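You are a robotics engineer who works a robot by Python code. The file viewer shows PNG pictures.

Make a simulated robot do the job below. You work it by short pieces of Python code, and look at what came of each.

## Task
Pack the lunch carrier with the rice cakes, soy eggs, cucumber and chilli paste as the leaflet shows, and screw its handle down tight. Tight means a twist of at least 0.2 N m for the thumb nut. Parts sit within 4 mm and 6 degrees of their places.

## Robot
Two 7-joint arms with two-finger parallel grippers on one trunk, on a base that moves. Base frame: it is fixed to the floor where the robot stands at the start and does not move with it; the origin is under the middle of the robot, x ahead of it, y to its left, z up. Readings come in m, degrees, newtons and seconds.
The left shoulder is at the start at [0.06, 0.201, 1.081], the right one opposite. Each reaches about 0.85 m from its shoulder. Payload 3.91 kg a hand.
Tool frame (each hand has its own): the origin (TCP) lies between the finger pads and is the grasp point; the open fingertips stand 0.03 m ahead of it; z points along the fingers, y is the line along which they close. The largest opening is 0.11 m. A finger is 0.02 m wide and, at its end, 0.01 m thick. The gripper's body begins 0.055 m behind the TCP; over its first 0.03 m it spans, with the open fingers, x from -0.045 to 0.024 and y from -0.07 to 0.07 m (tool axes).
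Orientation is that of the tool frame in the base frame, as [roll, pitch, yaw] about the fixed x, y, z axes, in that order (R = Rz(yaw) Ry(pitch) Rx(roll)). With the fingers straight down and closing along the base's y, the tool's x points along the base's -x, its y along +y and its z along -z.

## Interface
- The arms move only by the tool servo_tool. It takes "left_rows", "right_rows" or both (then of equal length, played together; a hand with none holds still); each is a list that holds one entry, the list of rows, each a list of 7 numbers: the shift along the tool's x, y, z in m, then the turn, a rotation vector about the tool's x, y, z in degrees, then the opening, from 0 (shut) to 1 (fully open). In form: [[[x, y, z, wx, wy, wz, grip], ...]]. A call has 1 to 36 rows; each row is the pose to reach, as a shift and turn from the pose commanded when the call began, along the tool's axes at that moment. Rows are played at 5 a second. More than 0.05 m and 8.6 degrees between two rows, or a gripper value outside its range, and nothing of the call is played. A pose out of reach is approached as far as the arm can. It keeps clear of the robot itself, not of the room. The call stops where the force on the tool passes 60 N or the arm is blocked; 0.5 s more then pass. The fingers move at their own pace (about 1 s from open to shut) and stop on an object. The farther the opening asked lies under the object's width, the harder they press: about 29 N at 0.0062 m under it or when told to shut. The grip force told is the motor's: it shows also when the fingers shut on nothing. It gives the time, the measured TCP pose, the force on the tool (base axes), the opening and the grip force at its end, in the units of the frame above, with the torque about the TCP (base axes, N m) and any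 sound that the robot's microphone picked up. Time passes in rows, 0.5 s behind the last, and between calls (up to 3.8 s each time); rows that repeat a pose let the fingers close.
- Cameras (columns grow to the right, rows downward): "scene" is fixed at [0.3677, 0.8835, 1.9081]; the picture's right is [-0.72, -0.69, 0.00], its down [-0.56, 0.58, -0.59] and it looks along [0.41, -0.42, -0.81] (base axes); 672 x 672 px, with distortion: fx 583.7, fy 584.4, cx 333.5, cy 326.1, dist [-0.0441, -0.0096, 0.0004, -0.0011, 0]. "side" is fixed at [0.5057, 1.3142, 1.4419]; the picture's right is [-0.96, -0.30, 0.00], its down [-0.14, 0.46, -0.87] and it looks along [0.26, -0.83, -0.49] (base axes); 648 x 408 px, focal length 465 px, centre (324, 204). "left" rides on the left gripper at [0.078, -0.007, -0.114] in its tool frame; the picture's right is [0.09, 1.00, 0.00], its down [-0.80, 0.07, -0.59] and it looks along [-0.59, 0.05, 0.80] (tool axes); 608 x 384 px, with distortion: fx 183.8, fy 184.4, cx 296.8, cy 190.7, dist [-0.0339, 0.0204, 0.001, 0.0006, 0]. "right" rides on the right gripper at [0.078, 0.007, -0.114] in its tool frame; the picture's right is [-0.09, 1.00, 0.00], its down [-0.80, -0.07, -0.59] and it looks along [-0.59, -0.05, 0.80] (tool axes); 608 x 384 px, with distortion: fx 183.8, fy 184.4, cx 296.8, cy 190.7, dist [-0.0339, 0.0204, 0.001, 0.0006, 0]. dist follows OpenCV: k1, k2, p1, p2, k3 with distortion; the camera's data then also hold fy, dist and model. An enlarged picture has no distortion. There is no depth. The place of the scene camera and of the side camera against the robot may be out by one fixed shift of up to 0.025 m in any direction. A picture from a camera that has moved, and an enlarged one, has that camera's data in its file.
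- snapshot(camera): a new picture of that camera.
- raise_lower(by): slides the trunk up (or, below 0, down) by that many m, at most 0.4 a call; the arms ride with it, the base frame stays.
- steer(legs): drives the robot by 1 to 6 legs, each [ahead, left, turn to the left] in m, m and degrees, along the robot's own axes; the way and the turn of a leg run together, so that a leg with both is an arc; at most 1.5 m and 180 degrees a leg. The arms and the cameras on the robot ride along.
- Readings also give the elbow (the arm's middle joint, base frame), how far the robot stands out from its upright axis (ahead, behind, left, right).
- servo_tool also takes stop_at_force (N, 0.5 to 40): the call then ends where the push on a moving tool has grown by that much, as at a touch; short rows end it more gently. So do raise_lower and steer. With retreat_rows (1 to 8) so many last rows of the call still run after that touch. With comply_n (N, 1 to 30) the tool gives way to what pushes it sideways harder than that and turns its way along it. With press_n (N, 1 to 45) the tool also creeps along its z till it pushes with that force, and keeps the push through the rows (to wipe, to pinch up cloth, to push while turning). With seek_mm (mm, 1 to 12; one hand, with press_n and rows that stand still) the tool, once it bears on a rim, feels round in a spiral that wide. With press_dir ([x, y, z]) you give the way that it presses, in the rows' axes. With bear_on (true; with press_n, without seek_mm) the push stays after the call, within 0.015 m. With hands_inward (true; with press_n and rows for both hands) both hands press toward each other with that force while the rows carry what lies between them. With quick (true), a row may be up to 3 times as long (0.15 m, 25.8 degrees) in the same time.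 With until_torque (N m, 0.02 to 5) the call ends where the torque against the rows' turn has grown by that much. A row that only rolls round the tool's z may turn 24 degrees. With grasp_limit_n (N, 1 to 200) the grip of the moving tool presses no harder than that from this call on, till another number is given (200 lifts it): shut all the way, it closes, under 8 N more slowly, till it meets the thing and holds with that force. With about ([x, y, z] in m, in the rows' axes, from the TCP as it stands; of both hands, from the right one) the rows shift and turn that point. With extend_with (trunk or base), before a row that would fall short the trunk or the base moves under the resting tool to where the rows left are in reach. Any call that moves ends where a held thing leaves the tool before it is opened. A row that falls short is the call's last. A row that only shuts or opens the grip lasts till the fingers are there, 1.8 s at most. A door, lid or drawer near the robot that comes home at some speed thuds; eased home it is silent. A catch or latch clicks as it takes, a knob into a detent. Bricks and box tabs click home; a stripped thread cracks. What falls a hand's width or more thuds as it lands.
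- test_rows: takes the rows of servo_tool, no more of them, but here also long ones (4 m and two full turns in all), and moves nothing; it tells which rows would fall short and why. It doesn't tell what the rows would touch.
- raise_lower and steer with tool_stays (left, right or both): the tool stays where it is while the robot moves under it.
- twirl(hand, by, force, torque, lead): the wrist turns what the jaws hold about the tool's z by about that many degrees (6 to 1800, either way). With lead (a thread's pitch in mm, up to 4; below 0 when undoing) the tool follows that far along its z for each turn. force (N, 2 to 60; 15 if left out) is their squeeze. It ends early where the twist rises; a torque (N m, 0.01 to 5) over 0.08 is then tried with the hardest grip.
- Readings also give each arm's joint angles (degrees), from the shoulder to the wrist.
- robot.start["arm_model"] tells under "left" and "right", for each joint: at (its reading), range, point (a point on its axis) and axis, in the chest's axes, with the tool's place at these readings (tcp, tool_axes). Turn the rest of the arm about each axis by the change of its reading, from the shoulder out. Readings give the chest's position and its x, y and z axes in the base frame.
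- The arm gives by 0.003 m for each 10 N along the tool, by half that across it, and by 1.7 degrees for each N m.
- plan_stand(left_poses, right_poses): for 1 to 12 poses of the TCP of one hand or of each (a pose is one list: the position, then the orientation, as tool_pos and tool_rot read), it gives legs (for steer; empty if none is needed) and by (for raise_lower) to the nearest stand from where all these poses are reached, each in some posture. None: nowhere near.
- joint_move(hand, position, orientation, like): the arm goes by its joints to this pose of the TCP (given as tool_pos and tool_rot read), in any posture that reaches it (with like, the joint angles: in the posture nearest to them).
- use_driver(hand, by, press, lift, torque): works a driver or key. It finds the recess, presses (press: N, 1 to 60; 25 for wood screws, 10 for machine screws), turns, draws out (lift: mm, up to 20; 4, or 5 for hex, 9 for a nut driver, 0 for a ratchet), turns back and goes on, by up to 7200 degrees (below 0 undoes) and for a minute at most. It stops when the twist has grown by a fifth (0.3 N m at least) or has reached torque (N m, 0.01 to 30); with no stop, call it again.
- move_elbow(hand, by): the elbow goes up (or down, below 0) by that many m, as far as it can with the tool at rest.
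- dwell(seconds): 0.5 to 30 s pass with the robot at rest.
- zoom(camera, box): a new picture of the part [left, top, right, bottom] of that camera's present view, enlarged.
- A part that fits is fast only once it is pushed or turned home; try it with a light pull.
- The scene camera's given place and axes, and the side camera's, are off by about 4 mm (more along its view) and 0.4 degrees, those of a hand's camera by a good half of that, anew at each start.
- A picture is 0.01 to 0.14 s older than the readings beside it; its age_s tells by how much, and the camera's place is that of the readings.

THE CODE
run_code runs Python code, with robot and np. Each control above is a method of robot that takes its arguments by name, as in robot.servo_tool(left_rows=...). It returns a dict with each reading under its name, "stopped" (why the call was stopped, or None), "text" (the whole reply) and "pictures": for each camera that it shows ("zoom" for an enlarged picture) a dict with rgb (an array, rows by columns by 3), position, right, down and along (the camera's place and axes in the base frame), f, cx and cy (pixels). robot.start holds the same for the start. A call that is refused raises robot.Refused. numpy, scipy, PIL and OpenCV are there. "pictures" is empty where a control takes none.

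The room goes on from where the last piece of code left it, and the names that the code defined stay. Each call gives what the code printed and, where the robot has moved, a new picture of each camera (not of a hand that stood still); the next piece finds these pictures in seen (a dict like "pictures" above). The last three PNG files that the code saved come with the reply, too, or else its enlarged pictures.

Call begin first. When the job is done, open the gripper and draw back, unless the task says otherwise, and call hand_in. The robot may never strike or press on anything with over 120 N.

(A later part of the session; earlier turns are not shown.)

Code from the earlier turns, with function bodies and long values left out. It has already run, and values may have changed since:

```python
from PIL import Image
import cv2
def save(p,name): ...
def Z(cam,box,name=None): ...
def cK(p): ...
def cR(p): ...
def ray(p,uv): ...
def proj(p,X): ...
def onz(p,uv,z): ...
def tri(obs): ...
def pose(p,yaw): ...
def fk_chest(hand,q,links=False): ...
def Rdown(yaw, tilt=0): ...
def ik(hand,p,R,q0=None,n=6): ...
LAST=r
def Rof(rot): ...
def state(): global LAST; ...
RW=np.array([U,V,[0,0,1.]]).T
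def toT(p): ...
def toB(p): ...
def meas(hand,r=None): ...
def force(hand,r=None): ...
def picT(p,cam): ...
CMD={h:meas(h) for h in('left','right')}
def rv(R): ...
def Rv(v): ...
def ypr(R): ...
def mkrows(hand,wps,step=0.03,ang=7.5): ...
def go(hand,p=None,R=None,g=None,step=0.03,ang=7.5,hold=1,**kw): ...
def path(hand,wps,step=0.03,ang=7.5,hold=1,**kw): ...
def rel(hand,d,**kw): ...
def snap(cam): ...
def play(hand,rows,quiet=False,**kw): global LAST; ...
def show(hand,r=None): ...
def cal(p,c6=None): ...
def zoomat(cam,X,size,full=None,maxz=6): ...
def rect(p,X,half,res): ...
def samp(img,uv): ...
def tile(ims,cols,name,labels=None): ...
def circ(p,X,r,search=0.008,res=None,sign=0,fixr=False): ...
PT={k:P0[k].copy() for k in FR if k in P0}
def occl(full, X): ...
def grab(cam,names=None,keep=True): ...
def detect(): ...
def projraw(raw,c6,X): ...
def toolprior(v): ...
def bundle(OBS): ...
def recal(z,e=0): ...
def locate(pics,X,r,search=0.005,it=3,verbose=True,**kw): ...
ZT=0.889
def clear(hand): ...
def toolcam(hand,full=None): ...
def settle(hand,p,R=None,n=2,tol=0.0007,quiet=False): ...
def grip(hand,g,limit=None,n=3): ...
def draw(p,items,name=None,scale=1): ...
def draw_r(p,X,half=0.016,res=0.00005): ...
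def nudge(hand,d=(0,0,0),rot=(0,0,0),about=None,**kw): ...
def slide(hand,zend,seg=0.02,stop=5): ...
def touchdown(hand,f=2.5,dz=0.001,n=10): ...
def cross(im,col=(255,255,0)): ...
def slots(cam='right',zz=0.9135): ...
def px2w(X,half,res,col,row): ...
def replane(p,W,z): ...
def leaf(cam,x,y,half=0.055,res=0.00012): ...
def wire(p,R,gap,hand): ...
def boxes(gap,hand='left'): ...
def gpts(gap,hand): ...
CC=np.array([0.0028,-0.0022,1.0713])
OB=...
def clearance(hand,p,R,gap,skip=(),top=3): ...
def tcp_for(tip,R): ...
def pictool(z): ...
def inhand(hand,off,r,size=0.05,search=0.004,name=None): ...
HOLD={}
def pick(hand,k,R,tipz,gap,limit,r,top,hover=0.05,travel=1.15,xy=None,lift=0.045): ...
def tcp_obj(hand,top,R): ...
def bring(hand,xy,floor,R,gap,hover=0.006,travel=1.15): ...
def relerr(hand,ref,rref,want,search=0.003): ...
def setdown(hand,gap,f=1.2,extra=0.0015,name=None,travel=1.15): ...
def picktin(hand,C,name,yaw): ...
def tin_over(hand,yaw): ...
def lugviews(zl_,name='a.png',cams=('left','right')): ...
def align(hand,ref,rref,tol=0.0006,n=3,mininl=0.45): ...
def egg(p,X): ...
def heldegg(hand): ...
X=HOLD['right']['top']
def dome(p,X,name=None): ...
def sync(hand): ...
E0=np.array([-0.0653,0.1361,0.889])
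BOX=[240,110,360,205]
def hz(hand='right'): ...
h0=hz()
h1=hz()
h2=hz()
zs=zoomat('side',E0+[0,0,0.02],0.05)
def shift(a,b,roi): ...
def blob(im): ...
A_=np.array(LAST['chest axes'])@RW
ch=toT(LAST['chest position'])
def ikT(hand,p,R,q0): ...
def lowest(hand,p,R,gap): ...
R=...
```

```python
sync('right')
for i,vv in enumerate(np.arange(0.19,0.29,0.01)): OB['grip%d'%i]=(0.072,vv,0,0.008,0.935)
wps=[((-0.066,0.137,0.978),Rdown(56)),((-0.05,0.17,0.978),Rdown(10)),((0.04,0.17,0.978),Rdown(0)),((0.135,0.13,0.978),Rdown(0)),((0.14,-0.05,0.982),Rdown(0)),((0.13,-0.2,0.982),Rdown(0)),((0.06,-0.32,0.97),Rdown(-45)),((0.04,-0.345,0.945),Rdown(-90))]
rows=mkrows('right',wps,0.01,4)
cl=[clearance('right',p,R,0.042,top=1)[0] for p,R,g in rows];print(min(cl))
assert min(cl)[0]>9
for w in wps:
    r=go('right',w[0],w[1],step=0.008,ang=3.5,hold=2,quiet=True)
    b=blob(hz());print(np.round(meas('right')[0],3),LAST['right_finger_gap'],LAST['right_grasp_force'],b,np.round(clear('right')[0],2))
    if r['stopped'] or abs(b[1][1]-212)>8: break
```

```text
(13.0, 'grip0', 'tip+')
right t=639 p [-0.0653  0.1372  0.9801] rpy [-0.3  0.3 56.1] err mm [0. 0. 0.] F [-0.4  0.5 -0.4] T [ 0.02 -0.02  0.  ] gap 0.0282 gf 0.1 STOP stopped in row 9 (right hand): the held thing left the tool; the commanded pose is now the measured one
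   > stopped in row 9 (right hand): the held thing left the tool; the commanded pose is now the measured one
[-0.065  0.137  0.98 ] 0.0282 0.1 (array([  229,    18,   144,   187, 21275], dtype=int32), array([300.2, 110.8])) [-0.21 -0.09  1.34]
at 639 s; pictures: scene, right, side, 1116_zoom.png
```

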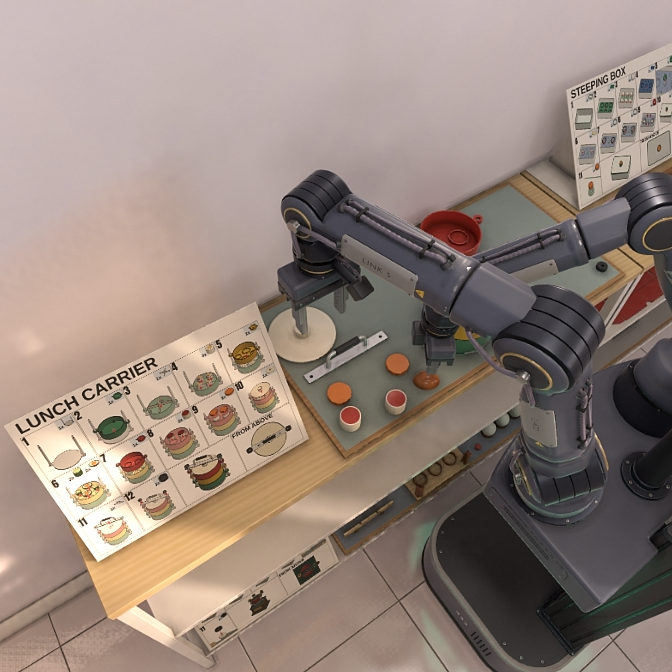

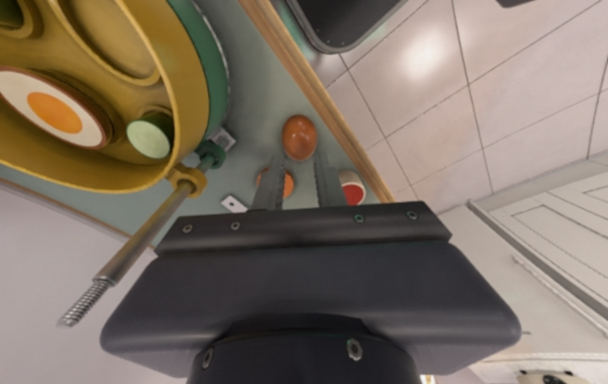

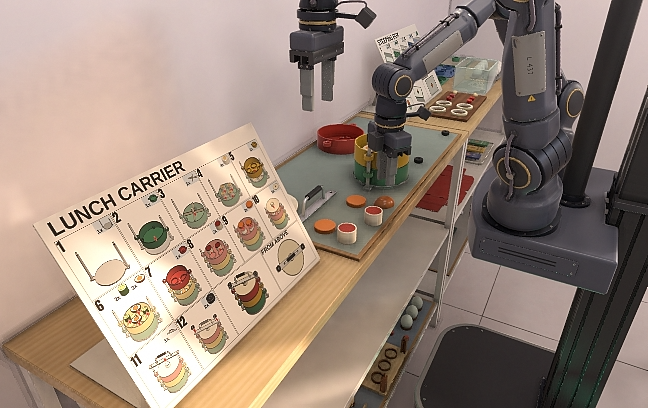

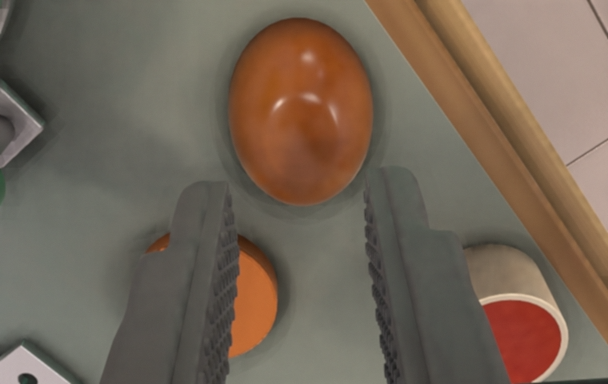

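```python
grip('right',0.054/0.11,n=4);sync('right')
E1,ey1=dome(zoomat('right',E0,0.08),E0);E2,ey2=dome(zoomat('left',E0,0.08),E0)
p,R=toolcam('right')
tip=p+R@np.array([0,-0.027,0.022]);zs=zoomat('side',tip,0.03);save(zs,'a.png')
zz=zoomat('right',p+R@np.array([0,0.027,0.02]),0.02);save(zz,'b.png')
```

```text
right t=641 p [-0.0654  0.1369  0.9795] rpy [-0.2  0.1 56.1] err mm [-0.  -0.3 -0.6] F [-0.4 -0.7 -0.9] T [0.04 0.02 0.03] gap 0.0546 gf 0.1 
dome [-0.0639  0.1376  0.889 ] axes [27.7 20.9] yaw -34.4 inl 0.84
dome [-0.0658  0.1373  0.889 ] axes [27.6 21.2] yaw -31.4 inl 0.77
at 641 s; pictures: scene, right, side, a.png, b.png
```

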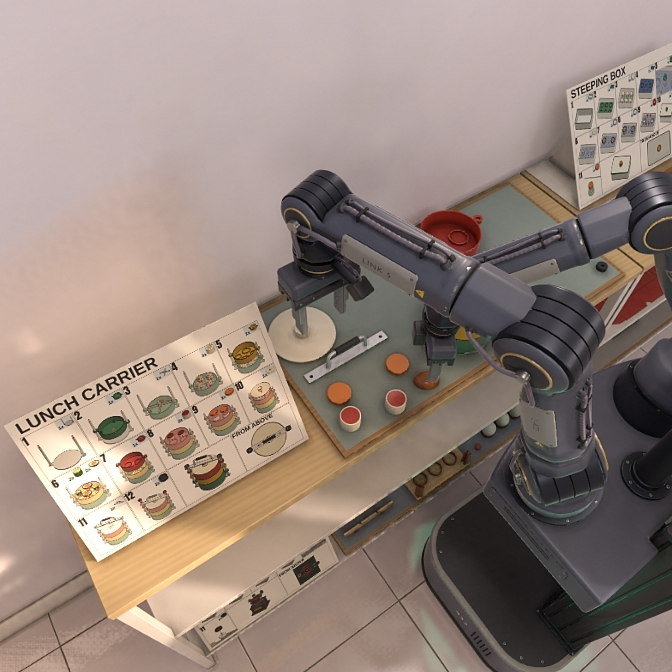

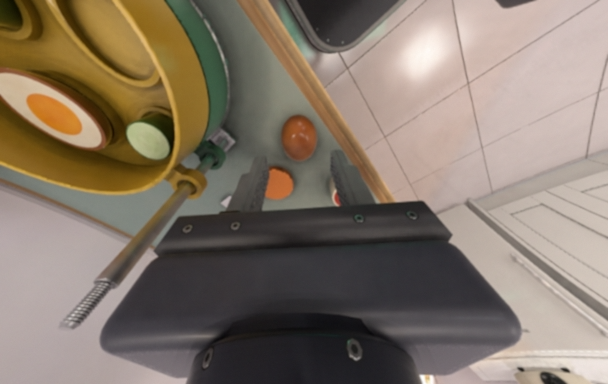

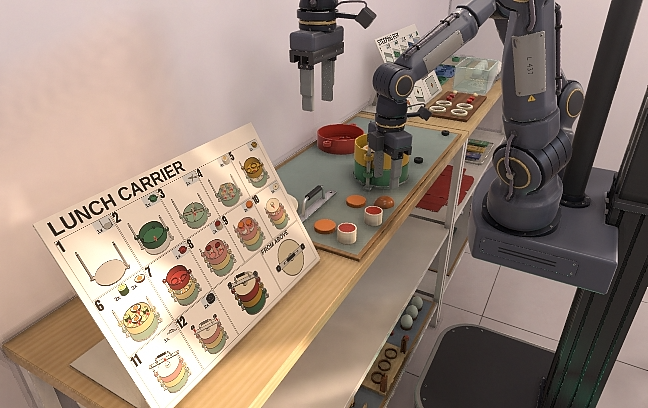

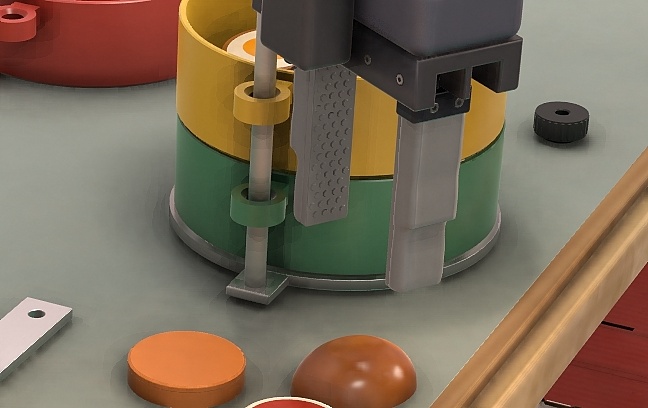

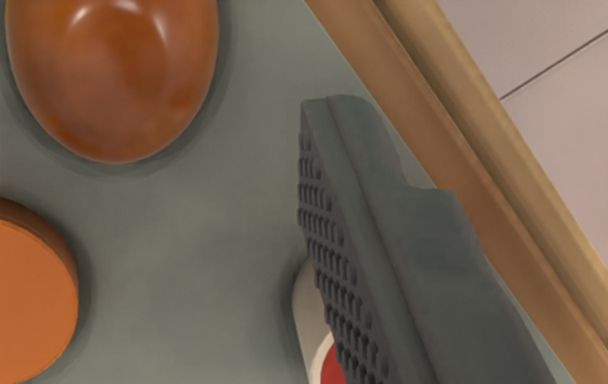

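```python
OB['egg2']=(E0[0],E0[1],0,0.027,0.908)
NP=np.array([0.135,0.11])
A_=np.array(LAST['chest axes'])@RW;ch=toT(LAST['chest position'])
q=[-50,60,-20,70,-20,70,-40]
for tilt in(0,22,42):
    R=Rdown(90,tilt);p=tcp_for((NP[0],NP[1],0.897),R);e,q,pts=ikT('right',p,R,q);print(tilt,round(e,2),np.round(q),np.round(pts[3],2),np.round(pts[5],2),clearance('right',p,R,0.056))
q=[-10,50,0,80,-20,60,-70]
for tip,tilt in[((NP[0],NP[1],0.897),0),((NP[0],NP[1],0.897),22),((NP[0],NP[1],0.897),42),((0.165,0.04,0.916),0),((0.165,0.04,0.916),-35),((0.165,0.04,0.916),-68)]:
    R=Rdown(90,tilt);p=tcp_for(tip,R);e,q,pts=ikT('left',p,R,q);print('L',tilt,round(e,2),np.round(q),np.round(pts[3],2),np.round(pts[5],2),clearance('left',p,R,0.056))
print([(yaw,)+clearance('right',tcp_for((*PT['nut1'][:2],ZT+0.002),Rdown(yaw)),Rdown(yaw),0.04,skip=('nut1',),top=1)[0][:2] for yaw in range(-90,91,20)])
```

```text
0 0.0 [-38.  80.  -8.  36.  -9.  76. -51.] [-0.1  -0.08  1.21] [0.14 0.11 1.13] [(45.2, 'stack', 'rail'), (64.1, 'grip0', 'fin+'), (73.6, 'grip1', 'box')]
22 0.0 [-27.  69.   3.  57.  -1.  53. -61.] [-0.08 -0.16  1.25] [0.14 0.02 1.11] [(19.7, 'stack', 'house'), (49.6, 'e1', 'rail'), (63.6, 'cu2', 'rail')]
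42 0.0 [-11.  68.  18.  68.   6.  39. -78.] [-0.06 -0.24  1.22] [ 0.14 -0.05  1.07] [(5.9, 'stack', 'house'), (18.4, 'red', 'cam'), (25.6, 'e1', 'house')]
L 0 0.0 [ -39.   66.  -61.   79. -142.  -62. -110.] [-0.12  0.02  1.28] [0.14 0.11 1.13] [(45.2, 'stack', 'rail'), (64.1, 'grip0', 'fin+'), (73.6, 'grip1', 'box')]
L 22 0.0 [ -48.   78.  -71.   75. -151.  -64.  -96.] [-0.14 -0.06  1.23] [0.14 0.02 1.11] [(19.7, 'stack', 'house'), (49.6, 'e1', 'rail'), (59.4, 'redL', 'cam')]
L 42 0.0 [ -52.   92.  -77.   69. -158.  -70.  -86.] [-0.16 -0.1   1.17] [ 0.14 -0.05  1.07] [(5.9, 'stack', 'house'), (12.8, 'red', 'cam'), (24.5, 'redL', 'cam')]
L 0 0.0 [ -42.   73.  -66.   66. -137.  -71. -101.] [-0.12 -0.02  1.25] [0.17 0.04 1.15] [(39.7, 'stack', 'rail'), (66.2, 'e1', 'rail'), (75.8, 'redL', 'tip-')]
L -35 0.0 [ -24.   63.  -51.   71. -117.  -75. -123.] [-0.09  0.09  1.27] [0.17 0.17 1.11] [(55.2, 'stack', 'fin+'), (74.8, 'e1', 'tip+'), (77.6, 'redL', 'tip-')]
L -68 0.0 [  -2.   66.  -31.   66. -107.  -88. -135.] [-0.05  0.19  1.21] [0.17 0.26 1.  ] [(34.4, 'grip0', 'house'), (38.1, 'grip1', 'house'), (40.0, 'lid', 'box')]
[(-90, 21.2, 'rodR'), (-70, 14.6, 'rodR'), (-50, 18.3, 'stack'), (-30, 14.2, 'rodR'), (-10, 19.8, 'stack'), (10, 19.6, 'stack'), (30, 25.9, 'rodR'), (50, 25.6, 'rodR'), (70, 22.5, 'rodR'), (90, 21.2, 'rodR')]
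at 641 s; pictures: none, as the robot has not moved
```

```python
NP=np.array([0.15,0.135])
R=Rdown(90,42);print(clearance('right',tcp_for((NP[0],NP[1],0.897),R),R,0.056))
rel('right',(0,0,0.18),step=0.02,quiet=True)
go('right',(0.0,-0.38,1.2),Rdown(0),step=0.035);sync('right')
sync('left');go('left',(-0.04,0.1,1.17),Rdown(20),step=0.035,quiet=True)
pick('left','nut1',Rdown(30),ZT+0.0015,0.040,15,0.0034,0.9008)
print(LAST['left_joint angles'],clear('left'))
```

```text
[(24.2, 'stack', 'house'), (27.6, 'redL', 'cam'), (30.1, 'red', 'cam')]
right t=648 p [ 0.0003 -0.3763  1.1993] rpy [-0.2  0.   0.2] err mm [ 0.3  3.7 -0.7] F [0.9 0.8 0.7] T [ 0.04 -0.02  0.03] gap 0.0546 gf 0.0 
clear [(25.9, 'rodR', 'box'), (27.7, 'stack', 'box'), (43.6, 'cu1', 'box')]
seen off mm [ 1.6 -0.4] 0.78
settled [-0.0572 -0.1378  0.9208] [ 0.18 -0.33 30.11] off mm [-0.6  0.6  0.3]
left t=663 p [-0.0566 -0.1384  0.9208] rpy [ 0.6 -0.3 30.1] err mm [-0.9 -0.   0.3] F [-1.4  1.1  1.8] T [ 0.03 -0.03 -0.02] gap 0.0242 gf 13.2 
in hand mm [-0.4 -0.7 20.3] expected [ 0.5 -0.5 20.2] r 3.4 inl 0.73
left t=665 p [-0.0559 -0.1386  0.9656] rpy [ 0.6 -0.3 30. ] err mm [-0.2 -0.2  0.1] F [ 0.8 -0.3 -0.6] T [ 0.02 -0.01  0.  ] gap 0.0242 gf 13.7 
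in hand mm [-0.3 -0.7 20.3] expected [ 0.5 -0.5 20.2] r 3.51 inl 0.61
[-58.0, 47.6, -18.5, 97.2, -1.6, 51.1, 74.7] (array([-0.2324,  0.0264,  1.3691]), array([-0.0593, -0.1422,  1.1717]), array([-0.0591, -0.1402,  0.9667]))
at 665 s; pictures: scene, right, left, side, a.png
```

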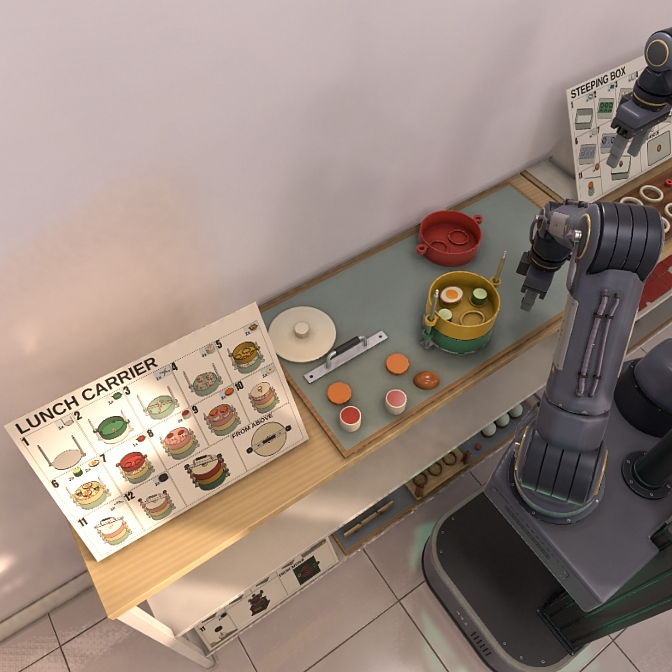

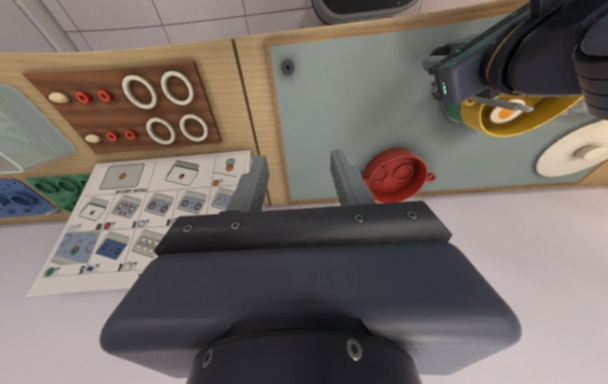

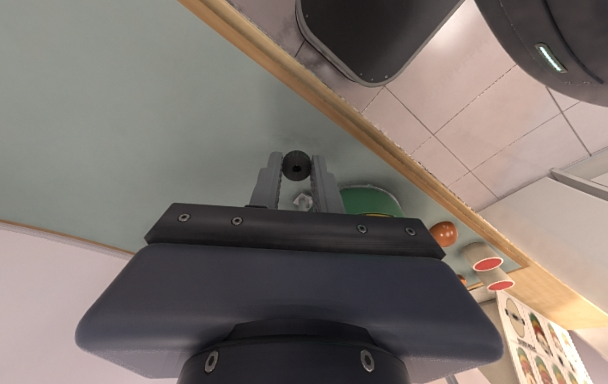

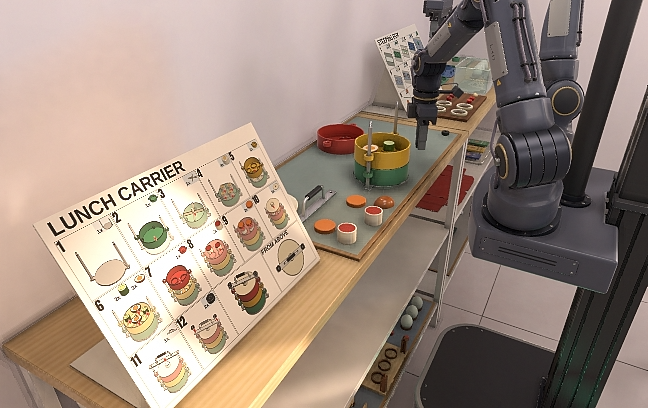

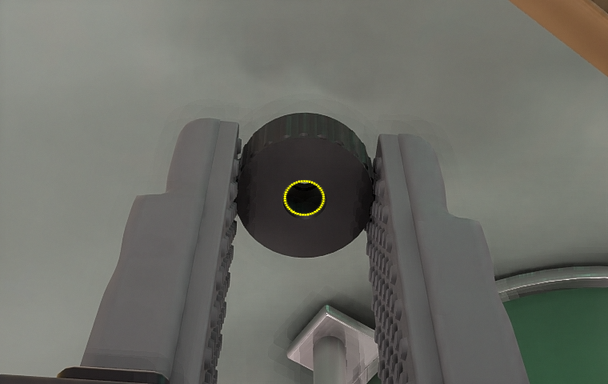

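```python
path('left',[((-0.056,-0.139,1.14),None),((0.02,-0.15,1.14),None),((0.11,-0.08,1.14),Rdown(15))],step=0.02,quiet=True)
bring('left',NP,ZT,Rdown(0),0.034,hover=0.005,travel=1.13)
setdown('left',0.036,name='c.png',travel=1.0)
X=np.array([NP[0],NP[1],0.9008]);NX=locate([zoomat(c,X,0.04) for c in('left','side')],X,0.0128,search=0.003)
```

```text
clear (44.9, 'rodL', 'cam')
settled [0.1497 0.1353 0.9258] [0.03 0.   0.08] off mm [ 0.   0.1 -0.3]
in hand mm [-0.3 -0.7 20.3] expected [-0.3 -0.7 20.3] r 3.44 inl 0.61
Traceback (most recent call last):
  File "code79", line 2, in <module>
    bring('left',NP,ZT,Rdown(0),0.034,hover=0.005,travel=1.13)
    ~~~~~^^^^^^^^^^^^^^^^^^^^^^^^^^^^^^^^^^^^^^^^^^^^^^^^^^^^^
  File "code43", line 17, in bring
    Image.fromarray(cross(rect(z,(CC[0],CC[1],top[2]+hover),0.085,0.00025))).save('a.png');save(zoomat('side',top,0.1),'b.png')
                          ~~~~^^^^^^^^^^^^^^^^^^^^^^^^^^^^^^^^^^^^^^^^^^^^
  File "code15", line 24, in rect
    uv=proj(p,W).reshape(n,n,2).astype(np.float32)-0.5
       ~~~~^^^^^
  File "code7", line 17, in proj
    c=(X.reshape(-1,3)-p['position'])@cR(p)
                       ~^^^^^^^^^^^^
TypeError: 'NoneType' object is not subscriptable
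at 683 s; pictures: scene, left, side, 1166_zoom.png
```

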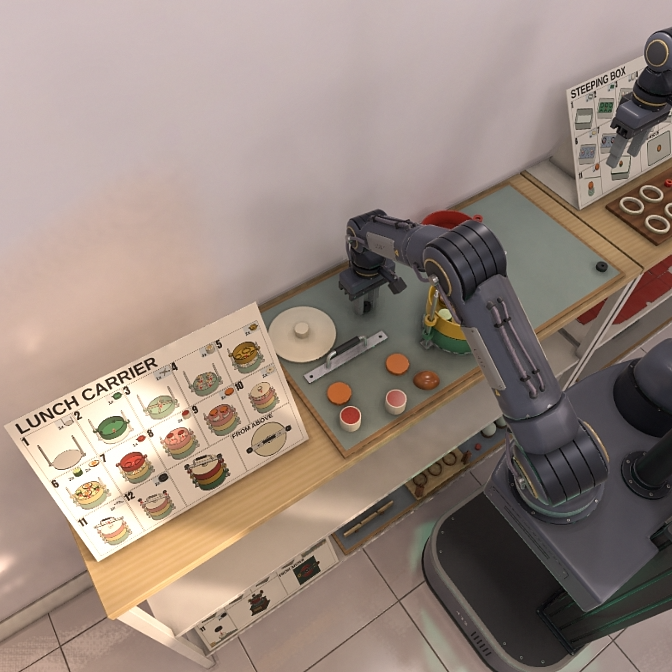

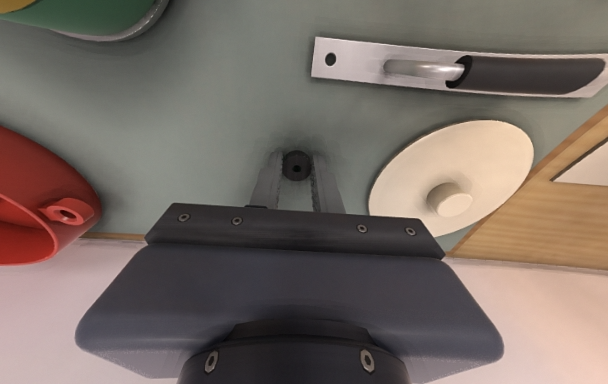

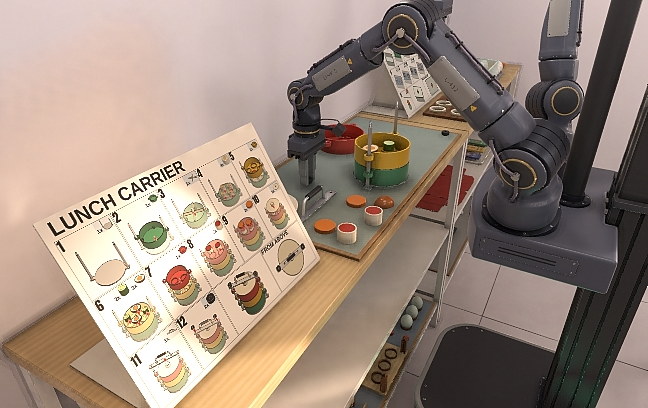

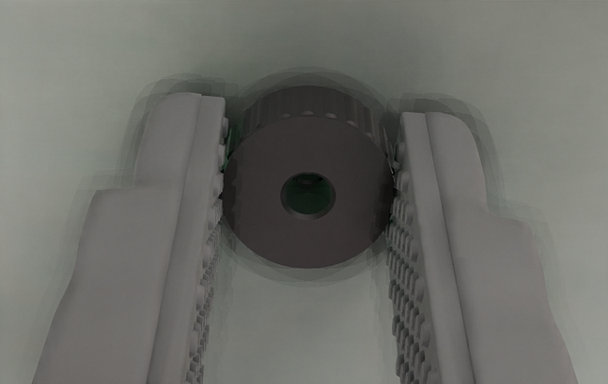

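```python
def setdown(hand,gap,f=1.2,extra=0.0015,name=None,travel=1.15):
    H=HOLD[hand];state();F0=force(hand)[0][2]
    dz=toolcam(hand)[0][2]-H['p'][2]
    if dz>0.0017: r_=rel(hand,(0,0,-(dz-0.0015)),step=0.002,hold=4,quiet=True,stop_at_force=2.5)
    for i in range(8):
        F=force(hand)[0][2];dz=toolcam(hand)[0][2]-H['p'][2];print('  dz %.1f F %.1f'%(dz*1e3,F-F0),end=';')
        if F-F0>f or dz<-extra: break
        rel(hand,(0,0,-0.0007),hold=5,quiet=True)
    print();show(hand)
    grip(hand,gap/0.11,n=4)
    r_=rel(hand,(0,0,0.04),step=0.005,stop_at_force=3,hold=2);assert not r_['stopped']
    full=cal(snap(hand));z=zoomat(hand,H['top'],0.06,full);a=circ(z,H['top'],H['r'],0.005)
    print('placed off mm',np.round((a[0]-H['top'])[:2]*1e3,1),'r',round(a[1]*1e3,2),'inl',round(a[3],2));H['seen']=a[0]
    c=np.array([CC[0],CC[1],H['top'][2]]) if np.linalg.norm((H['top']-CC)[:2])<0.1 else H['top']
    z=zoomat(hand,c,0.17,full)
    if z is not None: Image.fromarray(cross(rect(z,c,0.085,0.00025))).save(name or 'a.png')
    r_=rel(hand,(0,0,travel-CMD[hand][0][2]),step=0.012,stop_at_force=4,quiet=True)
setdown('left',0.036,name='c.png',travel=1.0)
X=np.array([NP[0],NP[1],0.9008]);NX=locate([zoomat(c,X,0.04) for c in('left','side')],X,0.0128,search=0.003)
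NX=HOLD['left']['seen'];OB['nut1']=(NX[0],NX[1],0,0.013,0.901)
z=zoomat('left',(0.04,0.16,0.893),0.2)
Image.fromarray(cross(rect(z,(0.04,0.15,0.893),0.12,0.0003))).save('a.png')
OB['bar']=(0.072,0.152,0,0.016,0.8935)
W=[((E0[0],E0[1],0.9325),Rdown(-124)),((-0.045,0.15,0.9325),Rdown(-100)),((-0.02,0.151,0.9325),Rdown(-90)),((0.03,0.149,0.9325),Rdown(-90)),((0.07,0.14,0.9325),Rdown(-90)),((NX[0],NX[1],0.9325),Rdown(-90))]
for p,R in W: print(p,clearance('left',np.array(p),R,0.041,skip=('egg2','nut1')))
print(clearance('left',np.array([E0[0],E0[1],0.919]),Rdown(-124),0.054,skip=('egg2',)))
```

```text
dz 1.7 F 0.6;  dz 1.6 F 0.3;  dz -0.1 F 1.4;
left t=688 p [0.1502 0.1347 0.9209] rpy [0.1 0.  0.1] err mm [-0.1 -1.6 -0.1] F [ 0.6 -0.3  0.4] T [0.   0.03 0.01] gap 0.0242 gf 13.3 
left t=689 p [0.1504 0.1349 0.9211] rpy [0.1 0.1 0.1] err mm [ 0.  -1.3  0.1] F [ 0.8 -0.1  1. ] T [ 0.   -0.01  0.02] gap 0.0362 gf 0.1 
left t=691 p [0.1501 0.1362 0.9601] rpy [0.1 0.1 0.1] err mm [-0.2 -0.  -0.9] F [-0.4  0.2  0. ] T [ 0.04 -0.01  0.  ] gap 0.0362 gf 0.0 
placed off mm [0.3 0.3] r 3.45 inl 0.57
[0.1494 0.1356 0.9012] miss mm [0.84 0.84] r [13.77 12.93] inl [0.74 0.64]
(np.float64(-0.0653), np.float64(0.1361), 0.9325) [(23.0, 'stack', 'rail'), (24.5, 'cap2', 'tip+'), (26.4, 'rodL', 'rail')]
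(-0.045, 0.15, 0.9325) [(3.6, 'cap2', 'tip+'), (25.4, 'rodL', 'ring'), (36.4, 'stack', 'box')]
(-0.02, 0.151, 0.9325) [(3.6, 'cap2', 'tip+'), (15.9, 'rodL', 'box'), (34.9, 'stack', 'box')]
(0.03, 0.149, 0.9325) [(3.6, 'cap2', 'tip-'), (9.0, 'bar', 'tip+'), (14.7, 'rodL', 'box')]
(0.07, 0.14, 0.9325) [(9.4, 'bar', 'tip+'), (22.3, 'cap2', 'tip-'), (29.7, 'rodL', 'rail')]
(np.float64(0.15033491286703862), np.float64(0.13532630512523297), 0.9325) [(33.5, 'bar', 'tip-'), (52.8, 'grip0', 'fin-'), (60.4, 'grip1', 'fin-')]
[(23.0, 'stack', 'rail'), (24.1, 'cap2', 'tip+'), (26.4, 'rodL', 'rail')]
at 693 s; pictures: scene, left, side, c.png, a.png
```

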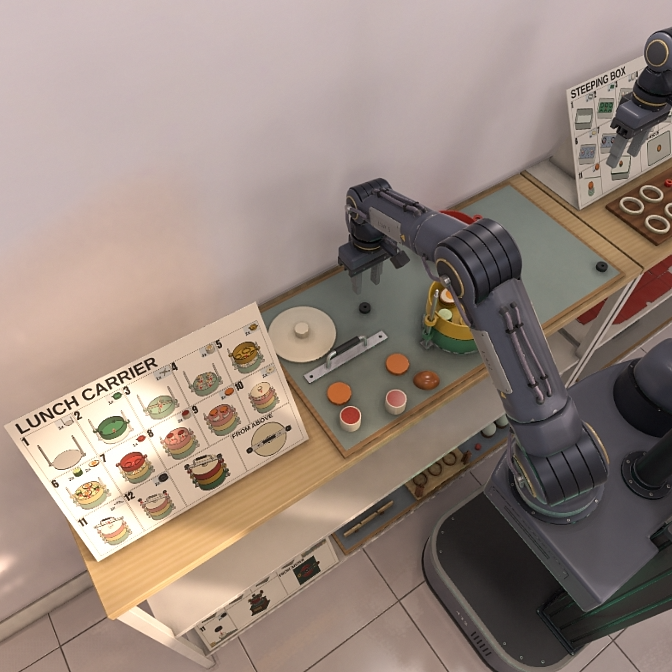

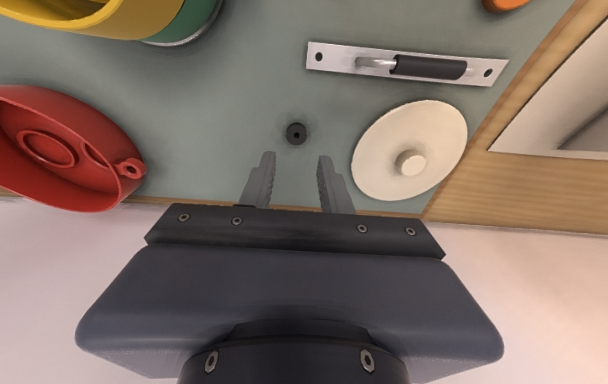

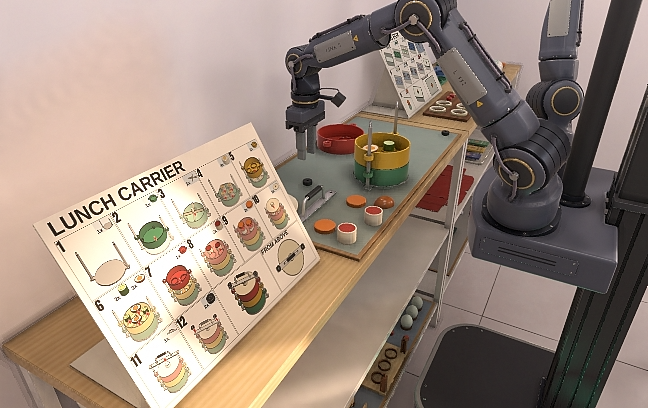

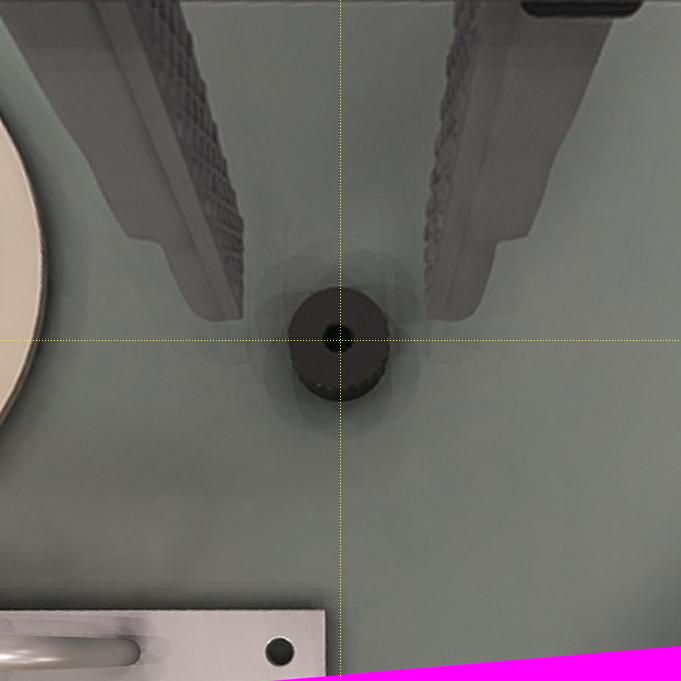

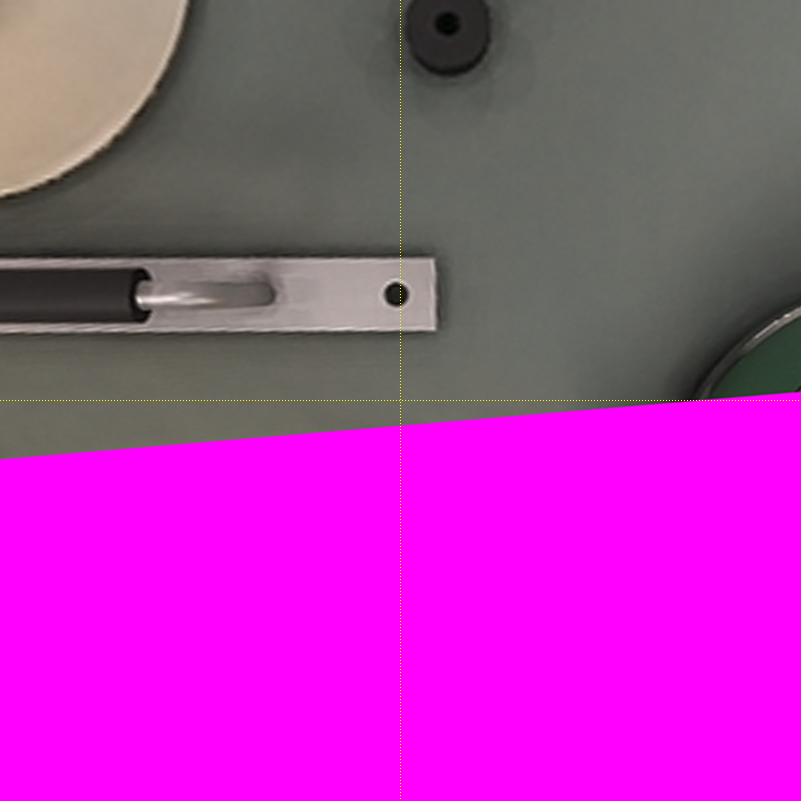

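```python
sync('left')
path('left',[((0.15,0.136,1.15),None,0.054/0.11),((-0.03,0.17,1.15),Rdown(-70)),((-0.065,0.137,1.15),Rdown(-124))],step=0.03)
sync('left');settle('left',(-0.065,0.137,1.15),Rdown(-124),n=1)
E0,ey_=dome(zoomat('left',(-0.065,0.137,0.889),0.08),(-0.065,0.137,0.889))
go('left',(-0.065,0.137,0.97),step=0.008,stop_at_force=4,hold=3);print(clear('left'),LAST['left_joint angles'])
E1,ey1=dome(zoomat('left',E0,0.08),E0,'a.png')
```

```text
left t=698 p [-0.0648  0.1376  1.1475] rpy [   0.1    0.  -123.9] err mm [ 0.2  0.6 -2.5] F [-0.1 -0.2  0.7] T [-0.02  0.04  0.03] gap 0.0543 gf 0.1 
settled [-0.0649  0.1359  1.1505] [   0.08    0.   -123.95] off mm [ 0.1 -1.1  0.5]
dome [-0.0663  0.138   0.889 ] axes [27.  20.9] yaw -34.7 inl 0.92
left t=707 p [-0.0675  0.1358  0.9695] rpy [   0.1    0.  -123.9] err mm [-2.5 -1.2 -0.5] F [ 0.1 -0.4  0.2] T [-0.   -0.03  0.01] gap 0.0543 gf 0.1 
(array([-0.2661,  0.2345,  1.3952]), array([-0.0662,  0.1362,  1.1767]), array([-0.0656,  0.1361,  0.9717])) [-15.3, 17.2, -7.8, 123.0, -25.0, 45.4, -97.7]
dome [-0.0662  0.1365  0.889 ] axes [27.9 21. ] yaw -34.0 inl 0.93
at 707 s; pictures: scene, left, side, a.png
```

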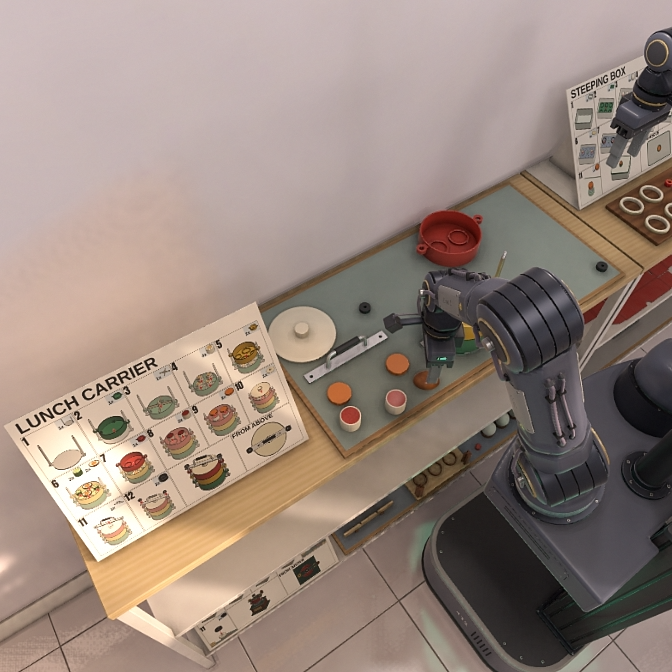

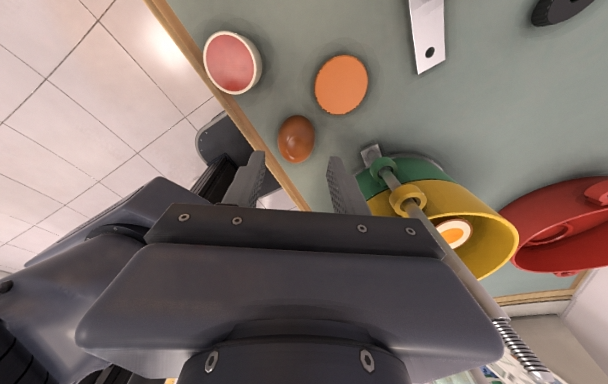

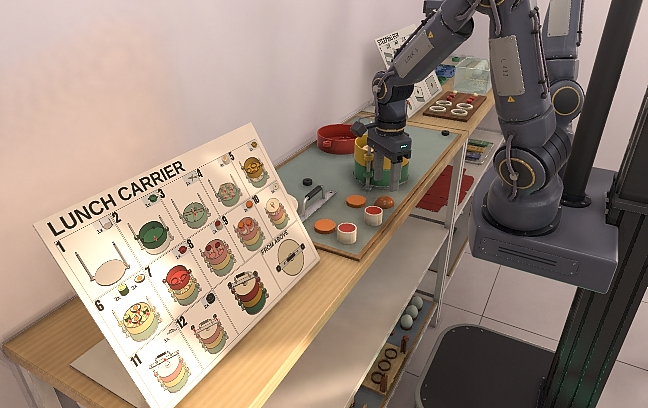

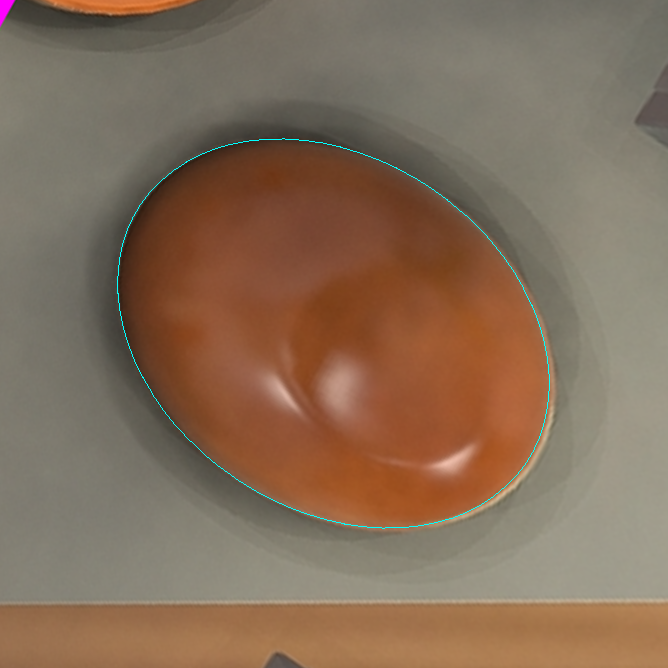

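```python
E0=np.array([-0.0656,0.1374,0.889]);R=Rdown(-124.2)
go('left',(E0[0],E0[1],0.95),R,step=0.006,hold=2,quiet=True);settle('left',(E0[0],E0[1],0.95),R,n=2)
rel('left',(0,0,-0.026),step=0.004,stop_at_force=3,hold=2)
settle('left',(E0[0],E0[1],0.9215),R,n=2)
touchdown('left',f=1.3,dz=0.0007,n=9);ZTIP=toolcam('left')[0][2];print(ZTIP)
rel('left',(0,0,0.0003),hold=4)
grip('left',0.0,limit=7.5,n=8)
h0=hz('left')
rel('left',(0,0,0.0135),step=0.0015,hold=3);h1=hz('left')
print(blob(h0),blob(h1));tile([h0,h1],2,'a.png')
```

```text
settled [-0.0664  0.1367  0.9497] [   0.01   -0.11 -124.52] off mm [-0.8 -0.7 -0.3]
left t=712 p [-0.0658  0.1382  0.9245] rpy [   0.    -0.1 -124.5] err mm [-0.1  0.3  1.7] F [ 0.1 -0.5 -0.6] T [0.01 0.01 0.03] gap 0.0543 gf 0.1 
settled [-0.0647  0.1383  0.9217] [  -0.     -0.09 -123.92] off mm [0.9 0.9 0.2]
touchdown after 6 steps; F0 -0.7
left t=719 p [-0.0646  0.1386  0.9172] rpy [  -0.     0.  -123.9] err mm [ 0.4 -0.4  0.4] F [2.  1.1 2.1] T [ 0.   -0.07  0.03] gap 0.0543 gf 0.3 
0.9171669996529623
left t=720 p [-0.0647  0.1386  0.9172] rpy [  -0.     0.  -123.9] err mm [ 0.3 -0.4  0.1] F [0.3 1.6 1.8] T [-0.01 -0.06  0.02] gap 0.0543 gf 0.1 
left t=723 p [-0.0649  0.1385  0.9172] rpy [   0.     0.1 -124.5] err mm [ 0.1 -0.5  0.1] F [ 0.1 -1.6  0.6] T [-0.03 -0.03  0.  ] gap 0.04 gf 7.7 
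left t=726 p [-0.0657  0.1373  0.9306] rpy [   0.     0.1 -124.5] err mm [-0.7 -1.7  0. ] F [0.2 0.1 0.5] T [-0.02 -0.   -0.02] gap 0.04 gf 6.9 
(array([  202,    99,   182,   232, 33726], dtype=int32), array([290.9, 213.5])) (array([  201,    99,   183,   233, 33963], dtype=int32), array([290.5, 213. ]))
at 726 s; pictures: scene, left, side, a.png
```

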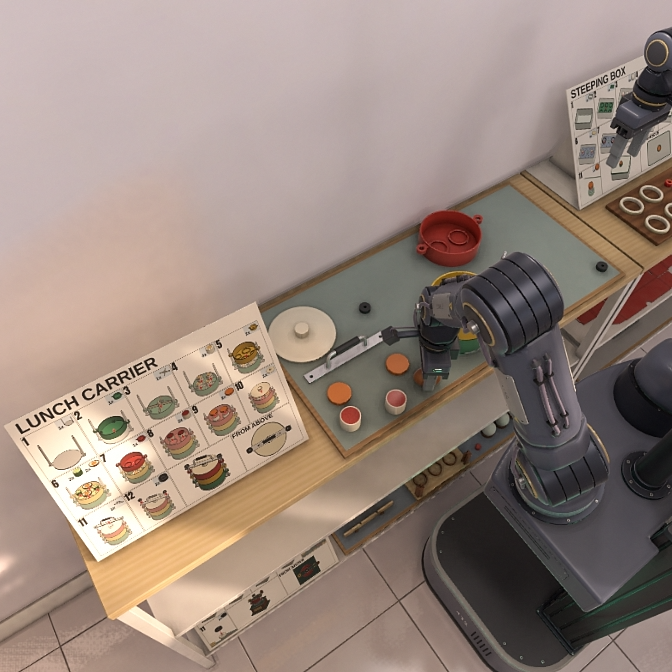

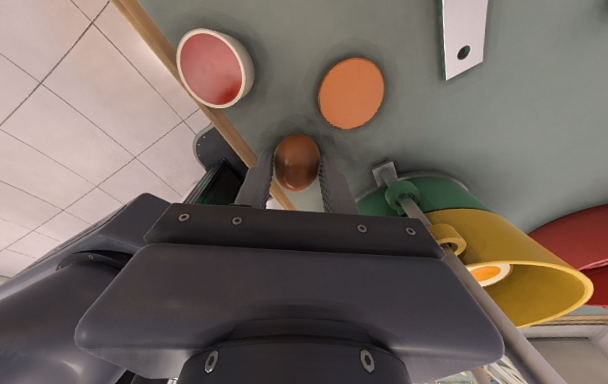

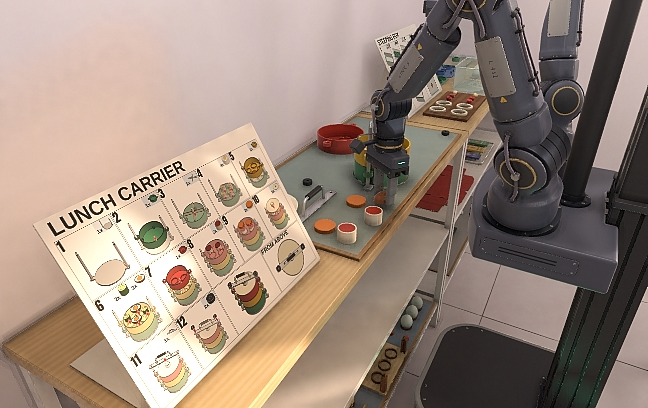

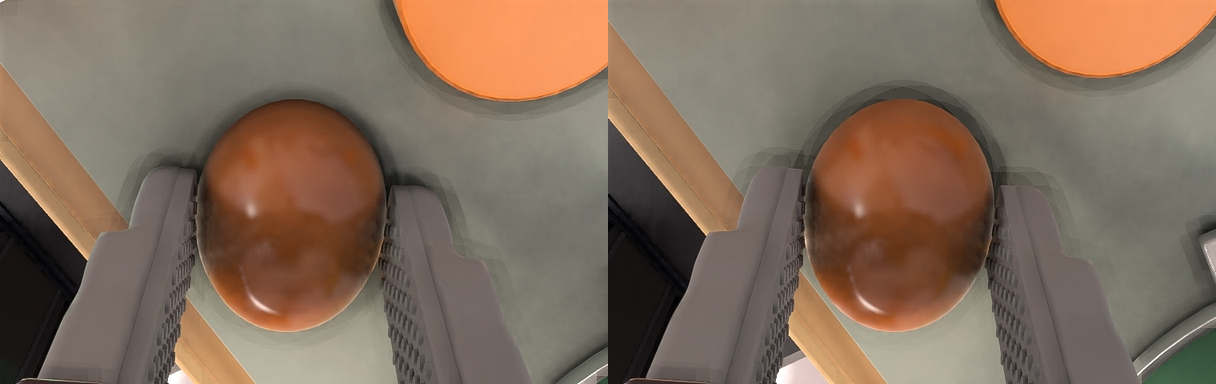

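```python
sync('left');zc_=ZTIP+0.0142
W=[((-0.047,0.15),-100),((-0.02,0.151),-90),((0.005,0.151),-90),((0.03,0.149),-90),((0.07,0.14),-90),((0.11,0.137),-90)]
for xy,yaw in W:
    dz=zc_-toolcam('left')[0][2]
    r=go('left',(xy[0],xy[1],CMD['left'][0][2]+0.6*dz),Rdown(yaw),step=0.003,ang=1.5,hold=1,quiet=True,stop_at_force=4)
    print(np.round(toolcam('left')[0],4),LAST['left_finger_gap'],LAST['left_grasp_force'])
    if r['stopped']: break
h2=hz('left');print(blob(h2));tile([h1,h2],2,'a.png');save(zoomat('side',toolcam('left')[0]-[0,0,0.025],0.08),'b.png')
```

```text
[-0.0465  0.1503  0.9311] 0.04 7.6
[-0.0192  0.1516  0.9316] 0.04 7.9
[0.0054 0.1524 0.9312] 0.04 7.6
[0.0301 0.1511 0.9318] 0.04 8.2
[0.0711 0.1411 0.9315] 0.04 7.3
[0.1097 0.1384 0.9313] 0.04 7.1
(array([  203,    99,   181,   232, 32904], dtype=int32), array([291.3, 212.2]))
at 744 s; pictures: scene, left, side, a.png, b.png
```

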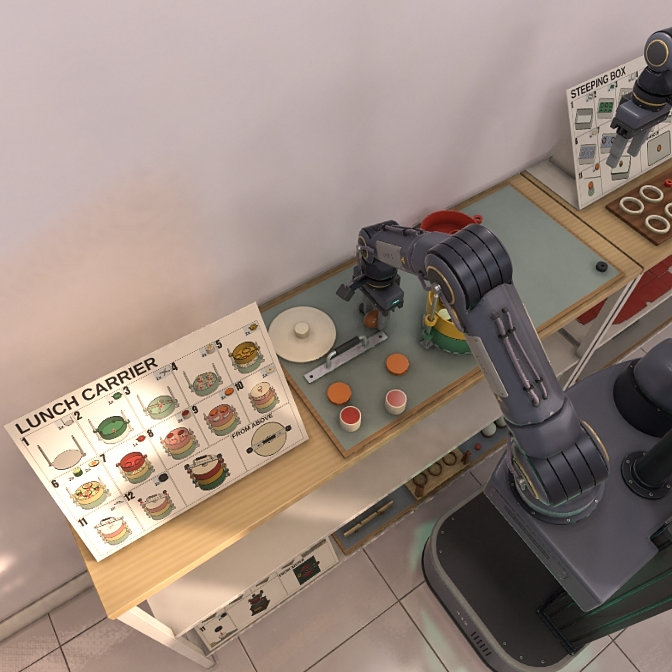

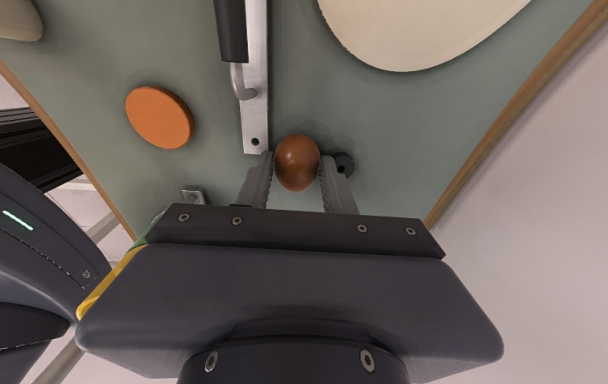

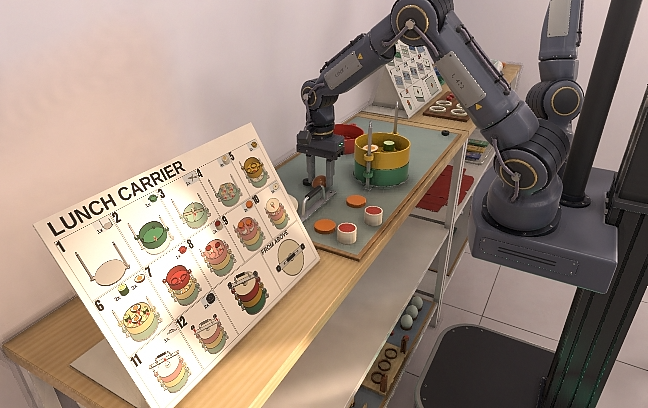

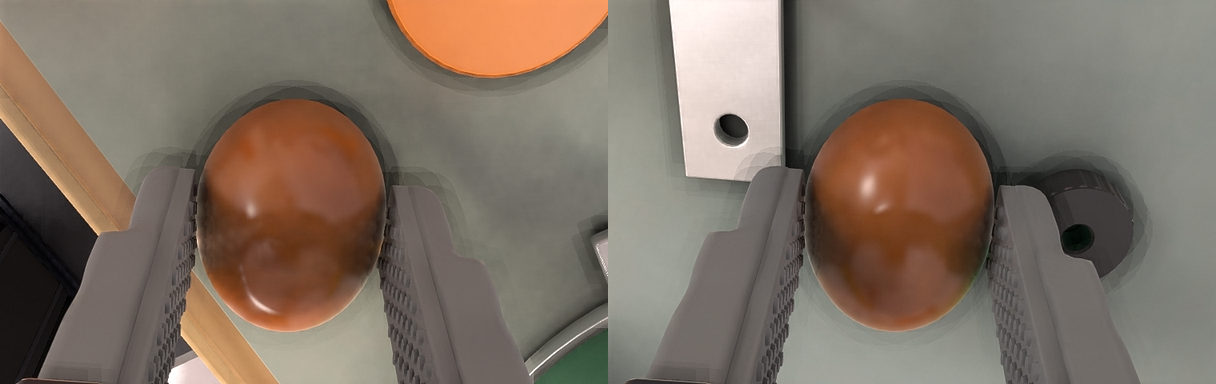

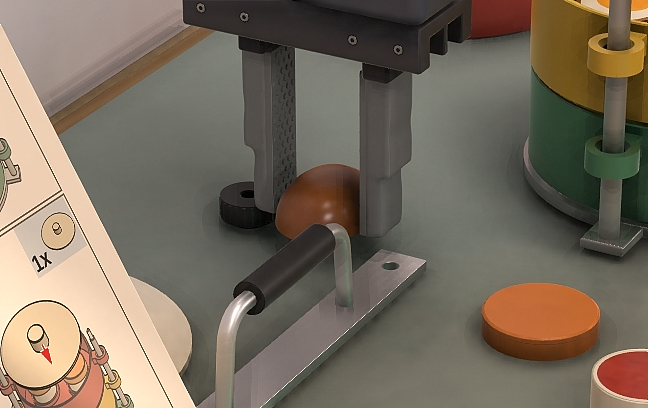

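```python
rel('left',(0,0,0.002),step=0.001,hold=2,quiet=True)
pm=toolcam('left')[0]
r=rel('left',(NX[0]-pm[0],NX[1]+0.0013-pm[1],0),step=0.003,stop_at_force=3,hold=2)
pm=toolcam('left')[0];print(pm)
rel('left',(0,0,-(pm[2]-0.9315)),step=0.001,hold=3)
touchdown('left',f=1.0,dz=0.0006,n=6)
grip('left',0.054/0.11,n=4)
rel('left',(0,0,0.06),step=0.006,stop_at_force=3,hold=2)
X=np.array([NX[0],NX[1],0.901]);E1,ey1=dome(zoomat('left',X,0.08),X,'a.png');save(zoomat('side',X,0.05),'b.png')
```

```text
left t=748 p [0.1514 0.1361 0.934 ] rpy [ -0.2   0.3 -89.9] err mm [1.2 0.9 0.9] F [-0.6  0.3 -0.6] T [-0.01 -0.    0.  ] gap 0.04 gf 7.8 
[0.1511 0.1365 0.9344]
left t=749 p [0.15   0.1368 0.9307] rpy [ -0.2   0.3 -90. ] err mm [-0.1  1.5  0.5] F [0.2 0.1 1.8] T [-0.02  0.02 -0.02] gap 0.04 gf 7.2 
touchdown after 2 steps; F0 1.7
left t=752 p [0.1501 0.1368 0.9306] rpy [ -0.2   0.3 -90. ] err mm [-0.   1.6  1.6] F [-0.6  0.2  4.1] T [-0.03  0.04  0.02] gap 0.04 gf 7.4 
left t=753 p [0.15   0.1369 0.9303] rpy [ -0.3   0.3 -89.9] err mm [-0.2  1.6  1.3] F [0.3 0.1 0.7] T [-0.03  0.04  0.  ] gap 0.054 gf 0.1 
left t=756 p [0.1497 0.1361 0.9892] rpy [ -0.3   0.3 -90. ] err mm [-0.4  0.9  0.2] F [0.6 0.  0.2] T [ 0.03 -0.03  0.02] gap 0.054 gf 0.1 
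dome [0.1501 0.1352 0.901 ] axes [28. 21.] yaw 0.0 inl 0.86
at 756 s; pictures: scene, left, side, a.png, b.png
```

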